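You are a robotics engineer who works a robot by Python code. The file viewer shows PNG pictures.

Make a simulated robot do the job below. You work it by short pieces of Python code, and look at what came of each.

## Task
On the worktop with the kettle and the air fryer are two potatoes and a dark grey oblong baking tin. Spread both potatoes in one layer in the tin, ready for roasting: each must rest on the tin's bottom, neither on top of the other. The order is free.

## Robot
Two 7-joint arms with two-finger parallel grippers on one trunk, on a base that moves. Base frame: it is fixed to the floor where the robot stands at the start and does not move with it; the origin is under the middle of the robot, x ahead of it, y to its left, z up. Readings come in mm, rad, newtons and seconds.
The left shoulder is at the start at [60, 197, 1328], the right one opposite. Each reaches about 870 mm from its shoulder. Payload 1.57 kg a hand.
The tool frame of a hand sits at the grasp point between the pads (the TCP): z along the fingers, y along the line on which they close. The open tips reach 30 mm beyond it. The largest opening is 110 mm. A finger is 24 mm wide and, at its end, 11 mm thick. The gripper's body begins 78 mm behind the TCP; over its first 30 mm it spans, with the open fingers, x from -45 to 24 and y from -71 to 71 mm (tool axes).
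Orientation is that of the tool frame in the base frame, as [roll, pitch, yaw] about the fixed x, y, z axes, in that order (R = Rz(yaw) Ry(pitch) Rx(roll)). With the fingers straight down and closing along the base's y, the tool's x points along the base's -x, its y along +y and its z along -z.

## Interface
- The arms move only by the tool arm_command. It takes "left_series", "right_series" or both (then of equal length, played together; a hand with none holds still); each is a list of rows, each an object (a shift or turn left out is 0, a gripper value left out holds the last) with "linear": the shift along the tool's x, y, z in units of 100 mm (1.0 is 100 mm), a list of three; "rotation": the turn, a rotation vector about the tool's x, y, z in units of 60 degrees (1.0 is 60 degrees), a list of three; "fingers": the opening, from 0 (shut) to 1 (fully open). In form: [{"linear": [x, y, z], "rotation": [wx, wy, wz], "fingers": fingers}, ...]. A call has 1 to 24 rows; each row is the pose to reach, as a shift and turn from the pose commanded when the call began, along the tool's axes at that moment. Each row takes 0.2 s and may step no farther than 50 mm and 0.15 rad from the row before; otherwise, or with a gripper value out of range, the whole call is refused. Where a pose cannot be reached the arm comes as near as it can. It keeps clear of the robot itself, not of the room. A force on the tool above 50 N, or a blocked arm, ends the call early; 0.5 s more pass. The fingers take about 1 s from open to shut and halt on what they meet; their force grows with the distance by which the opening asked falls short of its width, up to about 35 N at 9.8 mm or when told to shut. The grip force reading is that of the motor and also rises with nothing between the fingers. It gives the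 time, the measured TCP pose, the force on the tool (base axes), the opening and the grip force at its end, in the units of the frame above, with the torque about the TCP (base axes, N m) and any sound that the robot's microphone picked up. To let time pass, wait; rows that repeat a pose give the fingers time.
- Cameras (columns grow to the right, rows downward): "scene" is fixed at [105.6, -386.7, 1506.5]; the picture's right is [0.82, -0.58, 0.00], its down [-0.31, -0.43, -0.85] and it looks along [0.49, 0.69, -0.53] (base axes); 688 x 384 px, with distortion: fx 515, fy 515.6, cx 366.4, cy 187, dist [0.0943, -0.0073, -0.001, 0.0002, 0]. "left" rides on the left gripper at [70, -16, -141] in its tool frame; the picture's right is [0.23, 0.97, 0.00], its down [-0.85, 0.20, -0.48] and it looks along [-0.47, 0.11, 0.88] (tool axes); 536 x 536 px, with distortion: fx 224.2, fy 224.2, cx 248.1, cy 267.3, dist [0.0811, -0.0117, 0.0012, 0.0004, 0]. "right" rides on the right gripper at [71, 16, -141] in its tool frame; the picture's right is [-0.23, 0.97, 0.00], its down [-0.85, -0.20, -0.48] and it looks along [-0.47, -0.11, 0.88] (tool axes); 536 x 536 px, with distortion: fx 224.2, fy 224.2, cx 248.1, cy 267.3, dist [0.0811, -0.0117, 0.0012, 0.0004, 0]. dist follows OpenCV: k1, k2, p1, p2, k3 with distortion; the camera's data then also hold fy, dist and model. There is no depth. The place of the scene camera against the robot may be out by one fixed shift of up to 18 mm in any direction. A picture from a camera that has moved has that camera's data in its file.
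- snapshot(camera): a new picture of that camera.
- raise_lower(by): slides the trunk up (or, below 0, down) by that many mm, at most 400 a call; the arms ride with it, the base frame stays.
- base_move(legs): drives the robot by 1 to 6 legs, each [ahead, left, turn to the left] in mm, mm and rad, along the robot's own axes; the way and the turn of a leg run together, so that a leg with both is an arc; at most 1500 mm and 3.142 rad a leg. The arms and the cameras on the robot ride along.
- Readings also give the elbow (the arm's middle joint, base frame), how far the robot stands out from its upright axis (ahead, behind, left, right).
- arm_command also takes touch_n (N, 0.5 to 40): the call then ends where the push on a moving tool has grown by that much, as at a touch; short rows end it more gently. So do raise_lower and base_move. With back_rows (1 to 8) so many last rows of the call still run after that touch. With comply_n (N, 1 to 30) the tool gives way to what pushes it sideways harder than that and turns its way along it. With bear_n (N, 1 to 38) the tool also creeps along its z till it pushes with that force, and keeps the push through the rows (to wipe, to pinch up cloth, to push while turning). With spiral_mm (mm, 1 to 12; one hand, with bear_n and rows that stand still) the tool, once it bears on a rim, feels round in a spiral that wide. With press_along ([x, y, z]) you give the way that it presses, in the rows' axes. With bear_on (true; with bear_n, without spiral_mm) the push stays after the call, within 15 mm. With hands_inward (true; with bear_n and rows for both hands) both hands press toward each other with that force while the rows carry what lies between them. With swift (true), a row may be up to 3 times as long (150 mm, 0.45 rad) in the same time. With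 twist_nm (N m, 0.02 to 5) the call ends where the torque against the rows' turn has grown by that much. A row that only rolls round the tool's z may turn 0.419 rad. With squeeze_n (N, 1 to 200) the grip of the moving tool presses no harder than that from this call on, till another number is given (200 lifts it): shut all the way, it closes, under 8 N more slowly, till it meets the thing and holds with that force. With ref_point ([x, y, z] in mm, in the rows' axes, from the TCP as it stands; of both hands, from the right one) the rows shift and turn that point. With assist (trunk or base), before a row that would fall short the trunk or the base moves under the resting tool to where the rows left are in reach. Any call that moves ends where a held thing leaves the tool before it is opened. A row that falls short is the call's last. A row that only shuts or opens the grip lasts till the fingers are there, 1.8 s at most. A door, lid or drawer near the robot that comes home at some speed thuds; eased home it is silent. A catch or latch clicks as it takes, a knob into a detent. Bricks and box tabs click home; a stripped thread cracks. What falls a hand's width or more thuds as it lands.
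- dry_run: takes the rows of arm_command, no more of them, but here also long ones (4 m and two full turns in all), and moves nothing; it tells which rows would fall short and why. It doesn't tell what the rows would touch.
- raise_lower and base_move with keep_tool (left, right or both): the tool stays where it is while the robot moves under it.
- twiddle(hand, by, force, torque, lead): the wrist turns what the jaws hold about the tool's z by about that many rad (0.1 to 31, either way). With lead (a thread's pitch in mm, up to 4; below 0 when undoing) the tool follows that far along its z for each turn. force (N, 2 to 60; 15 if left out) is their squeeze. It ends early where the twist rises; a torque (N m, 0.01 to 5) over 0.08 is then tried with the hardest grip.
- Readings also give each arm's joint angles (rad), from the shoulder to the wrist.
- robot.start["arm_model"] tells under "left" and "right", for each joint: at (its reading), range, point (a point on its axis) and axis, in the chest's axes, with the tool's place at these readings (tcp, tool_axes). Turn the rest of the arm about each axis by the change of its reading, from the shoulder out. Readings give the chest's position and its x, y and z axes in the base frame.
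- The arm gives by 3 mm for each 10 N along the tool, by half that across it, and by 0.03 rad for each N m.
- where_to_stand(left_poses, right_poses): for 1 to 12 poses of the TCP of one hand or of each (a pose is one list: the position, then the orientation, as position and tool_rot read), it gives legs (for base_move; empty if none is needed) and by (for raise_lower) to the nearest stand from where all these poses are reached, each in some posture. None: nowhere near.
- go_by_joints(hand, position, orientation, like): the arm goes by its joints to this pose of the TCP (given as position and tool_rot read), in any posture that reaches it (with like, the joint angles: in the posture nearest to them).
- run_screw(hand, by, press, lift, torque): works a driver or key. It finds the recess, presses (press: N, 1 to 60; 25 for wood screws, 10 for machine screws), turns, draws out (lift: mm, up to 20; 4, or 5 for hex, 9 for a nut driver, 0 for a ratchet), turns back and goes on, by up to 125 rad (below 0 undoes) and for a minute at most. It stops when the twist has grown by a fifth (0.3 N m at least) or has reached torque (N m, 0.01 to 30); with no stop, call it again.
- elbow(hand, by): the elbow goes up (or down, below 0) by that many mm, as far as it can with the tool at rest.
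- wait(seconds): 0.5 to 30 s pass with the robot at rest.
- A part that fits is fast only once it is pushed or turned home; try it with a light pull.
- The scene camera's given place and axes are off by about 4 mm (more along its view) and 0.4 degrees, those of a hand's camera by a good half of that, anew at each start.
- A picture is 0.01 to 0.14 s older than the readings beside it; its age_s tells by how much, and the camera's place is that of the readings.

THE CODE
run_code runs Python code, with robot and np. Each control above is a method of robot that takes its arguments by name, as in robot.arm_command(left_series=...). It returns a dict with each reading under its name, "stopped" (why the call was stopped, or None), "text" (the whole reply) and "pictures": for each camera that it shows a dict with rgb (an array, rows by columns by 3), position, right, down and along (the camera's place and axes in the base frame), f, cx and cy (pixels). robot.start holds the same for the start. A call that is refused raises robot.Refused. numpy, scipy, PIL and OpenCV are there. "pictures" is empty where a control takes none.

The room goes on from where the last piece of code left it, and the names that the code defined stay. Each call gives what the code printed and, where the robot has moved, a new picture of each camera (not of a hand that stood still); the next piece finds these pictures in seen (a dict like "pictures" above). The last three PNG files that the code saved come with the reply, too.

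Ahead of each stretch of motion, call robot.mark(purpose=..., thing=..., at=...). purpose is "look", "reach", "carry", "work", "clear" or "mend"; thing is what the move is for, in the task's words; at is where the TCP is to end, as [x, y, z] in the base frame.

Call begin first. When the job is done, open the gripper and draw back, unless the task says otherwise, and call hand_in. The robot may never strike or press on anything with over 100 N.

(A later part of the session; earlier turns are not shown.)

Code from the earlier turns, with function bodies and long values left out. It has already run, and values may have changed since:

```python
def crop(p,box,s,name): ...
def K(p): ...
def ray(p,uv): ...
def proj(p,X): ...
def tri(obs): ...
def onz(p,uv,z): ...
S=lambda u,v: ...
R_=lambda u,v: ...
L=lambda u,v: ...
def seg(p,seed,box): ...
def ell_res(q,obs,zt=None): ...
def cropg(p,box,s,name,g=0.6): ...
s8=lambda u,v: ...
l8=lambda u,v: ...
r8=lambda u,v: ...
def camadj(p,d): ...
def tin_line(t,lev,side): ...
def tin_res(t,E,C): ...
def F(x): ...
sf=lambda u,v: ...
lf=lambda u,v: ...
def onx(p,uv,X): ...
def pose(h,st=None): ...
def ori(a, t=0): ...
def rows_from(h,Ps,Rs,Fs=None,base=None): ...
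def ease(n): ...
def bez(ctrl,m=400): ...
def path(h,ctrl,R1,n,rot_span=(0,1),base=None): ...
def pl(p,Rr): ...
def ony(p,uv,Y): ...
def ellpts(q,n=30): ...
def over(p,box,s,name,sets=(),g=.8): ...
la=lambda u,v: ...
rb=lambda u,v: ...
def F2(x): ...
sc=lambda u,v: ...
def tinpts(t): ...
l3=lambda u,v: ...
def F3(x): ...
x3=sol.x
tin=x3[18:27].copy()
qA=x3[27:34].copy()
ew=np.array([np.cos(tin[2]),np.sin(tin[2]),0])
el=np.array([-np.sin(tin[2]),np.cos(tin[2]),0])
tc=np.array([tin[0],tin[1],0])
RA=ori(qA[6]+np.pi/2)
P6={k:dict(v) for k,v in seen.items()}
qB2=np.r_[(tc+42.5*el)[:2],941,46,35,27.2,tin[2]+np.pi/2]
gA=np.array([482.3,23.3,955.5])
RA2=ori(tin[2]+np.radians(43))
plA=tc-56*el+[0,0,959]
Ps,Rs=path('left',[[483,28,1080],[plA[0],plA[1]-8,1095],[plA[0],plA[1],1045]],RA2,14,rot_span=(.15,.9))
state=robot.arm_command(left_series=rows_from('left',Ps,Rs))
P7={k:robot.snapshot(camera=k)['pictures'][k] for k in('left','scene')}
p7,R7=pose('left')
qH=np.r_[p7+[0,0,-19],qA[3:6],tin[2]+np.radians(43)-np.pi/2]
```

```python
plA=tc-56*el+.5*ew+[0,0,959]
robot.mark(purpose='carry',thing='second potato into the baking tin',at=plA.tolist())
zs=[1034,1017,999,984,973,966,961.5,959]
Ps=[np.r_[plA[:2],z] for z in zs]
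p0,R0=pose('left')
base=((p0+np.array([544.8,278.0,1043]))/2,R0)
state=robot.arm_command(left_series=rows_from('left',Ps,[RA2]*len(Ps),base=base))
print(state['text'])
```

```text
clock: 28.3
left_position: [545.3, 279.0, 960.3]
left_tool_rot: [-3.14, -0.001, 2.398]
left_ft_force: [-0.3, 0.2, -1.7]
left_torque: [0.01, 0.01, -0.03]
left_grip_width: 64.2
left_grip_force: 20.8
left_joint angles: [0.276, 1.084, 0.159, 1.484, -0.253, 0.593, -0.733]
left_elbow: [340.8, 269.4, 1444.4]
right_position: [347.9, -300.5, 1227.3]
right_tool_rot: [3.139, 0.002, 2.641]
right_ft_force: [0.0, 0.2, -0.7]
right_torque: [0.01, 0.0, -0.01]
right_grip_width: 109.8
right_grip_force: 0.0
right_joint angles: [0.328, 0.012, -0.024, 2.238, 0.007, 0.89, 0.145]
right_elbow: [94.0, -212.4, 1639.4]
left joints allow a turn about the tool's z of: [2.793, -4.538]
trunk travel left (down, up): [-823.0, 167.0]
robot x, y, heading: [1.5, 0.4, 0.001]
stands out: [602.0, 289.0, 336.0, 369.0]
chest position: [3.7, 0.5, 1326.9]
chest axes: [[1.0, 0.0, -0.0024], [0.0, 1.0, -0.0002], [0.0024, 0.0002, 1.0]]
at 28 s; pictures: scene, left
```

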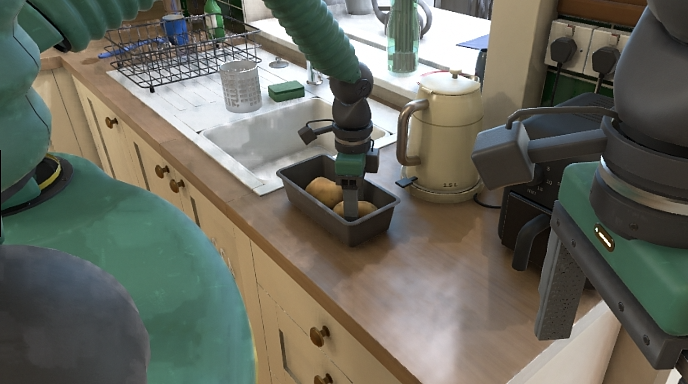

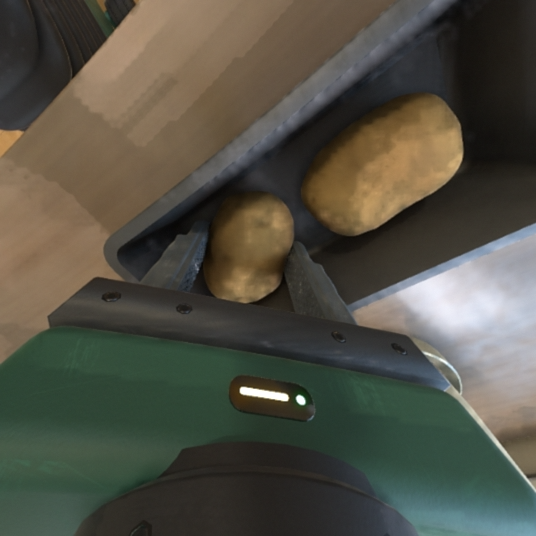

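```python
robot.mark(purpose='carry',thing='second potato into the baking tin',at=[545.3,279,957])
state=robot.arm_command(left_series=[{'linear':[0,0,d/100]} for d in (2,4,6,8)],touch_n=2.5)
print({k:state[k] for k in('stopped','left_position','left_ft_force','left_torque','left_grip_width')})
```

```text
{'stopped': "stopped in row 2 (left hand): the force on the tool changed by as much as was asked; the commanded pose now lies on the row's line, as far along as the tool got", 'left_position': [545.2, 278.3, 960.9], 'left_ft_force': [-0.1, -0.6, 0.0], 'left_torque': [0.02, 0.04, -0.02], 'left_grip_width': 64.2}
at 29 s; pictures: scene
```

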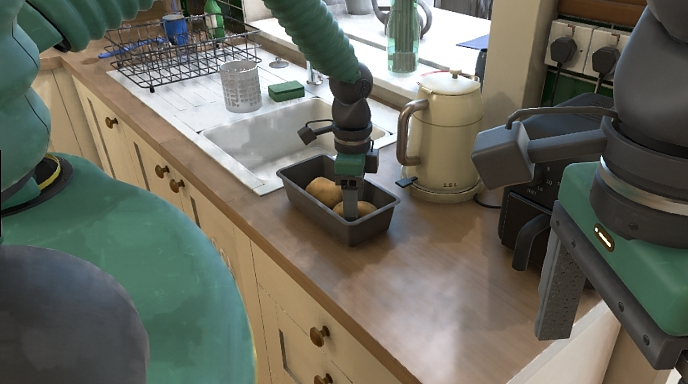

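```python
p0,R0=pose('left')
end=p0+[-45,10,170]
robot.mark(purpose='clear',thing='potatoes in the baking tin',at=end.tolist())
ds=[[0,0,0],[0,0,0],[0,0,8],[0,0,28],[0,0,56],[-4,1,88],[-15,3,120],[-30,7,147],[-41,9,164],[-45,10,170]]
Fs=[71/110]*5+[.7,.8,.9,1,1]
state=robot.arm_command(left_series=rows_from('left',[p0+d for d in ds],[R0]*len(ds),Fs))
print(state['text'])
P8={k:robot.snapshot(camera=k)['pictures'][k] for k in('left','scene')}
qA2=np.r_[p0[:2],941,qA[3:6],tin[2]+np.radians(43)-np.pi/2]
over(P8['left'],(170,110,450,340),4,'a.png',tinpts(tin)+[ellpts(qB2),ellpts(qA2)],g=.6)
over(camadj(P8['scene'],x3[:6]),(270,145,410,255),8,'b.png',tinpts(tin)+[ellpts(qB2),ellpts(qA2)],g=.6)
```

```text
clock: 32.4
left_position: [500.9, 286.8, 1130.9]
left_tool_rot: [-3.138, -0.001, 2.401]
left_ft_force: [-0.5, -0.5, 0.0]
left_torque: [-0.02, -0.01, -0.01]
left_grip_width: 109.7
left_grip_force: 0.0
left_joint angles: [0.384, 0.597, 0.232, 1.761, -0.182, 0.803, -0.806]
left_elbow: [251.0, 265.5, 1562.9]
right_position: [347.8, -300.6, 1227.3]
right_tool_rot: [3.139, 0.0, 2.641]
right_ft_force: [0.1, -0.5, -0.4]
right_torque: [0.0, -0.01, 0.03]
right_grip_width: 109.8
right_grip_force: 0.0
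right_joint angles: [0.328, 0.014, -0.024, 2.236, 0.005, 0.89, 0.145]
right_elbow: [94.0, -212.4, 1639.4]
left joints allow a turn about the tool's z of: [2.793, -4.538]
trunk travel left (down, up): [-823.0, 167.0]
robot x, y, heading: [1.5, 0.4, 0.001]
stands out: [558.0, 289.0, 349.0, 369.0]
chest position: [2.2, -0.3, 1326.1]
chest axes: [[1.0, 0.0, -0.002], [0.0, 1.0, -0.0001], [0.002, 0.0001, 1.0]]
at 32 s; pictures: scene, left, a.png, b.png
```

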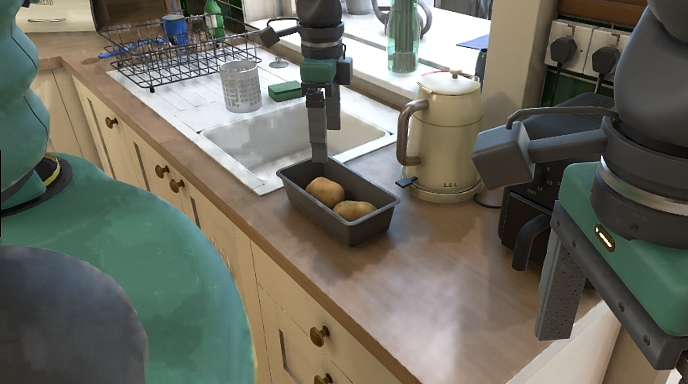

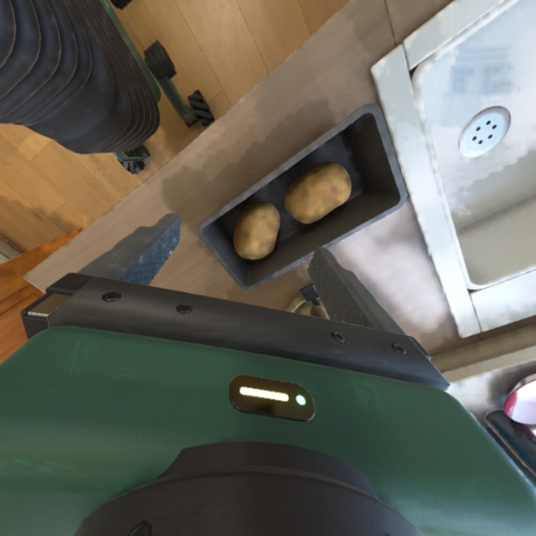

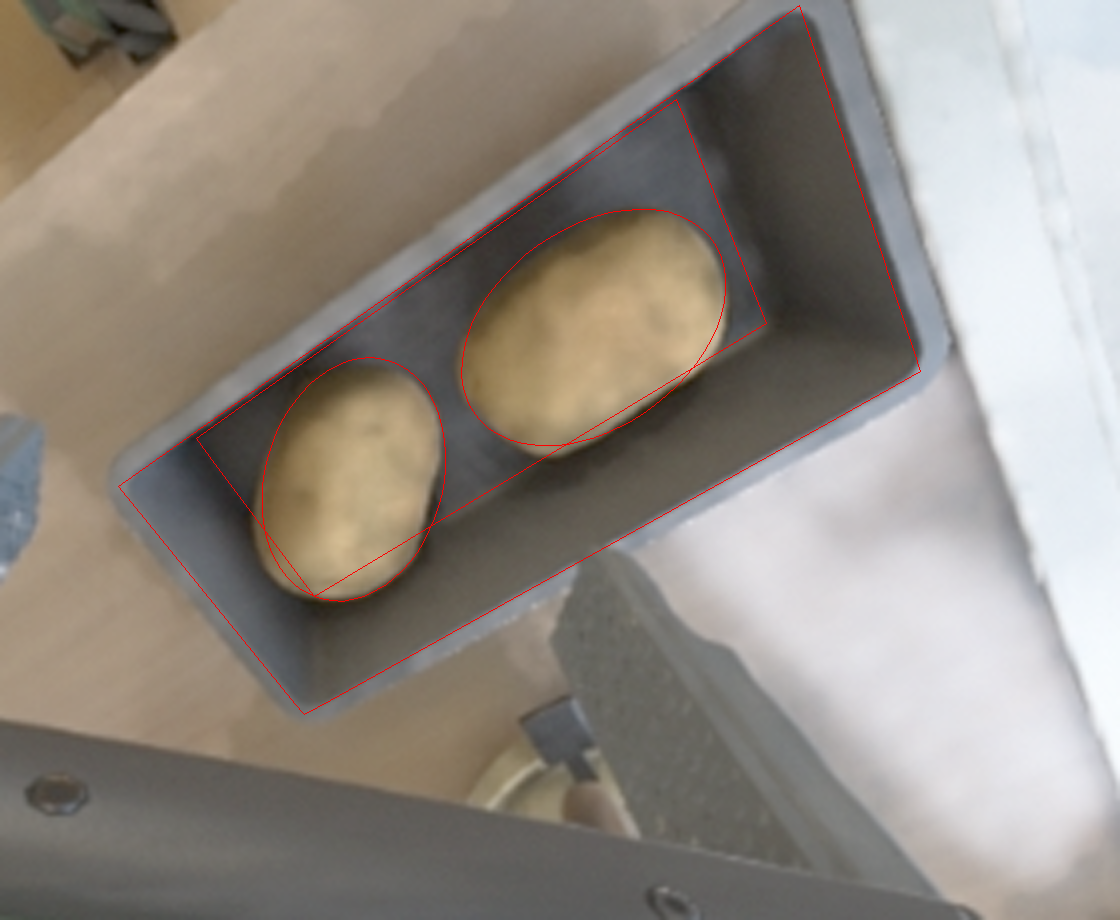

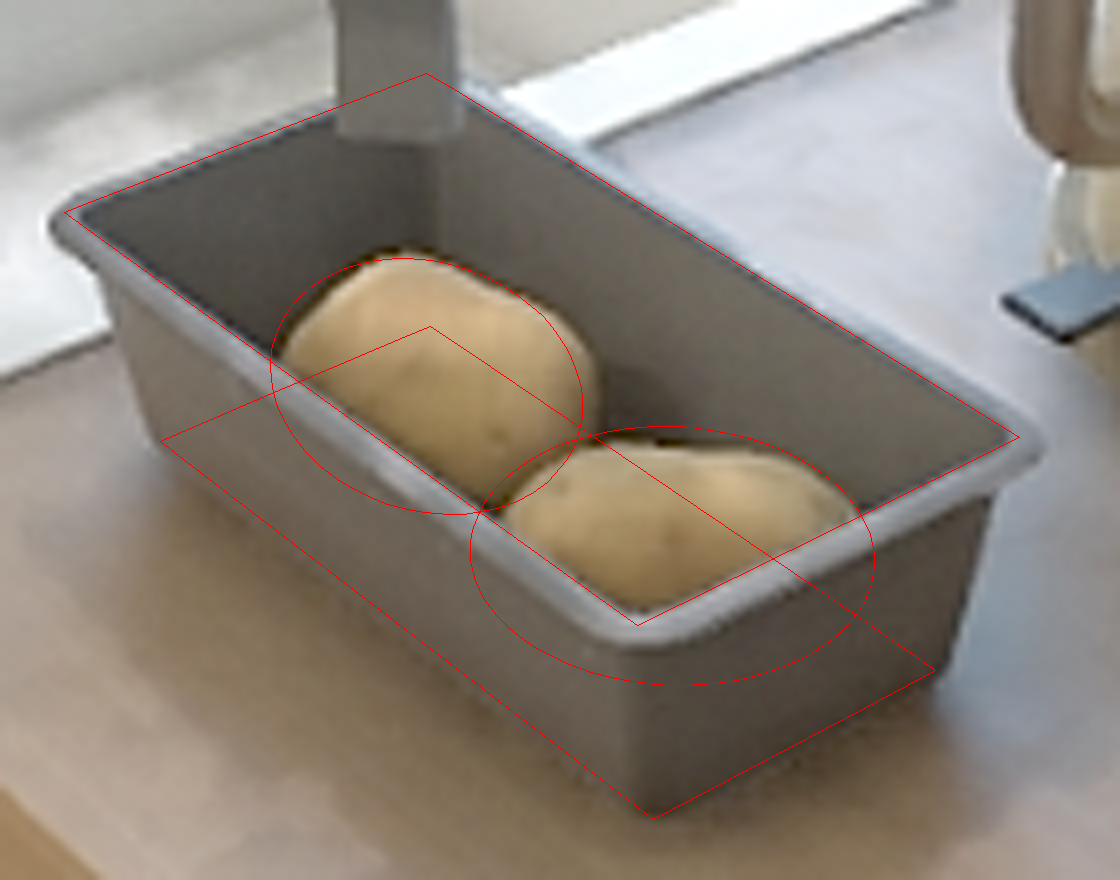

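Request:
hand_in()

```text
Handed in.
```

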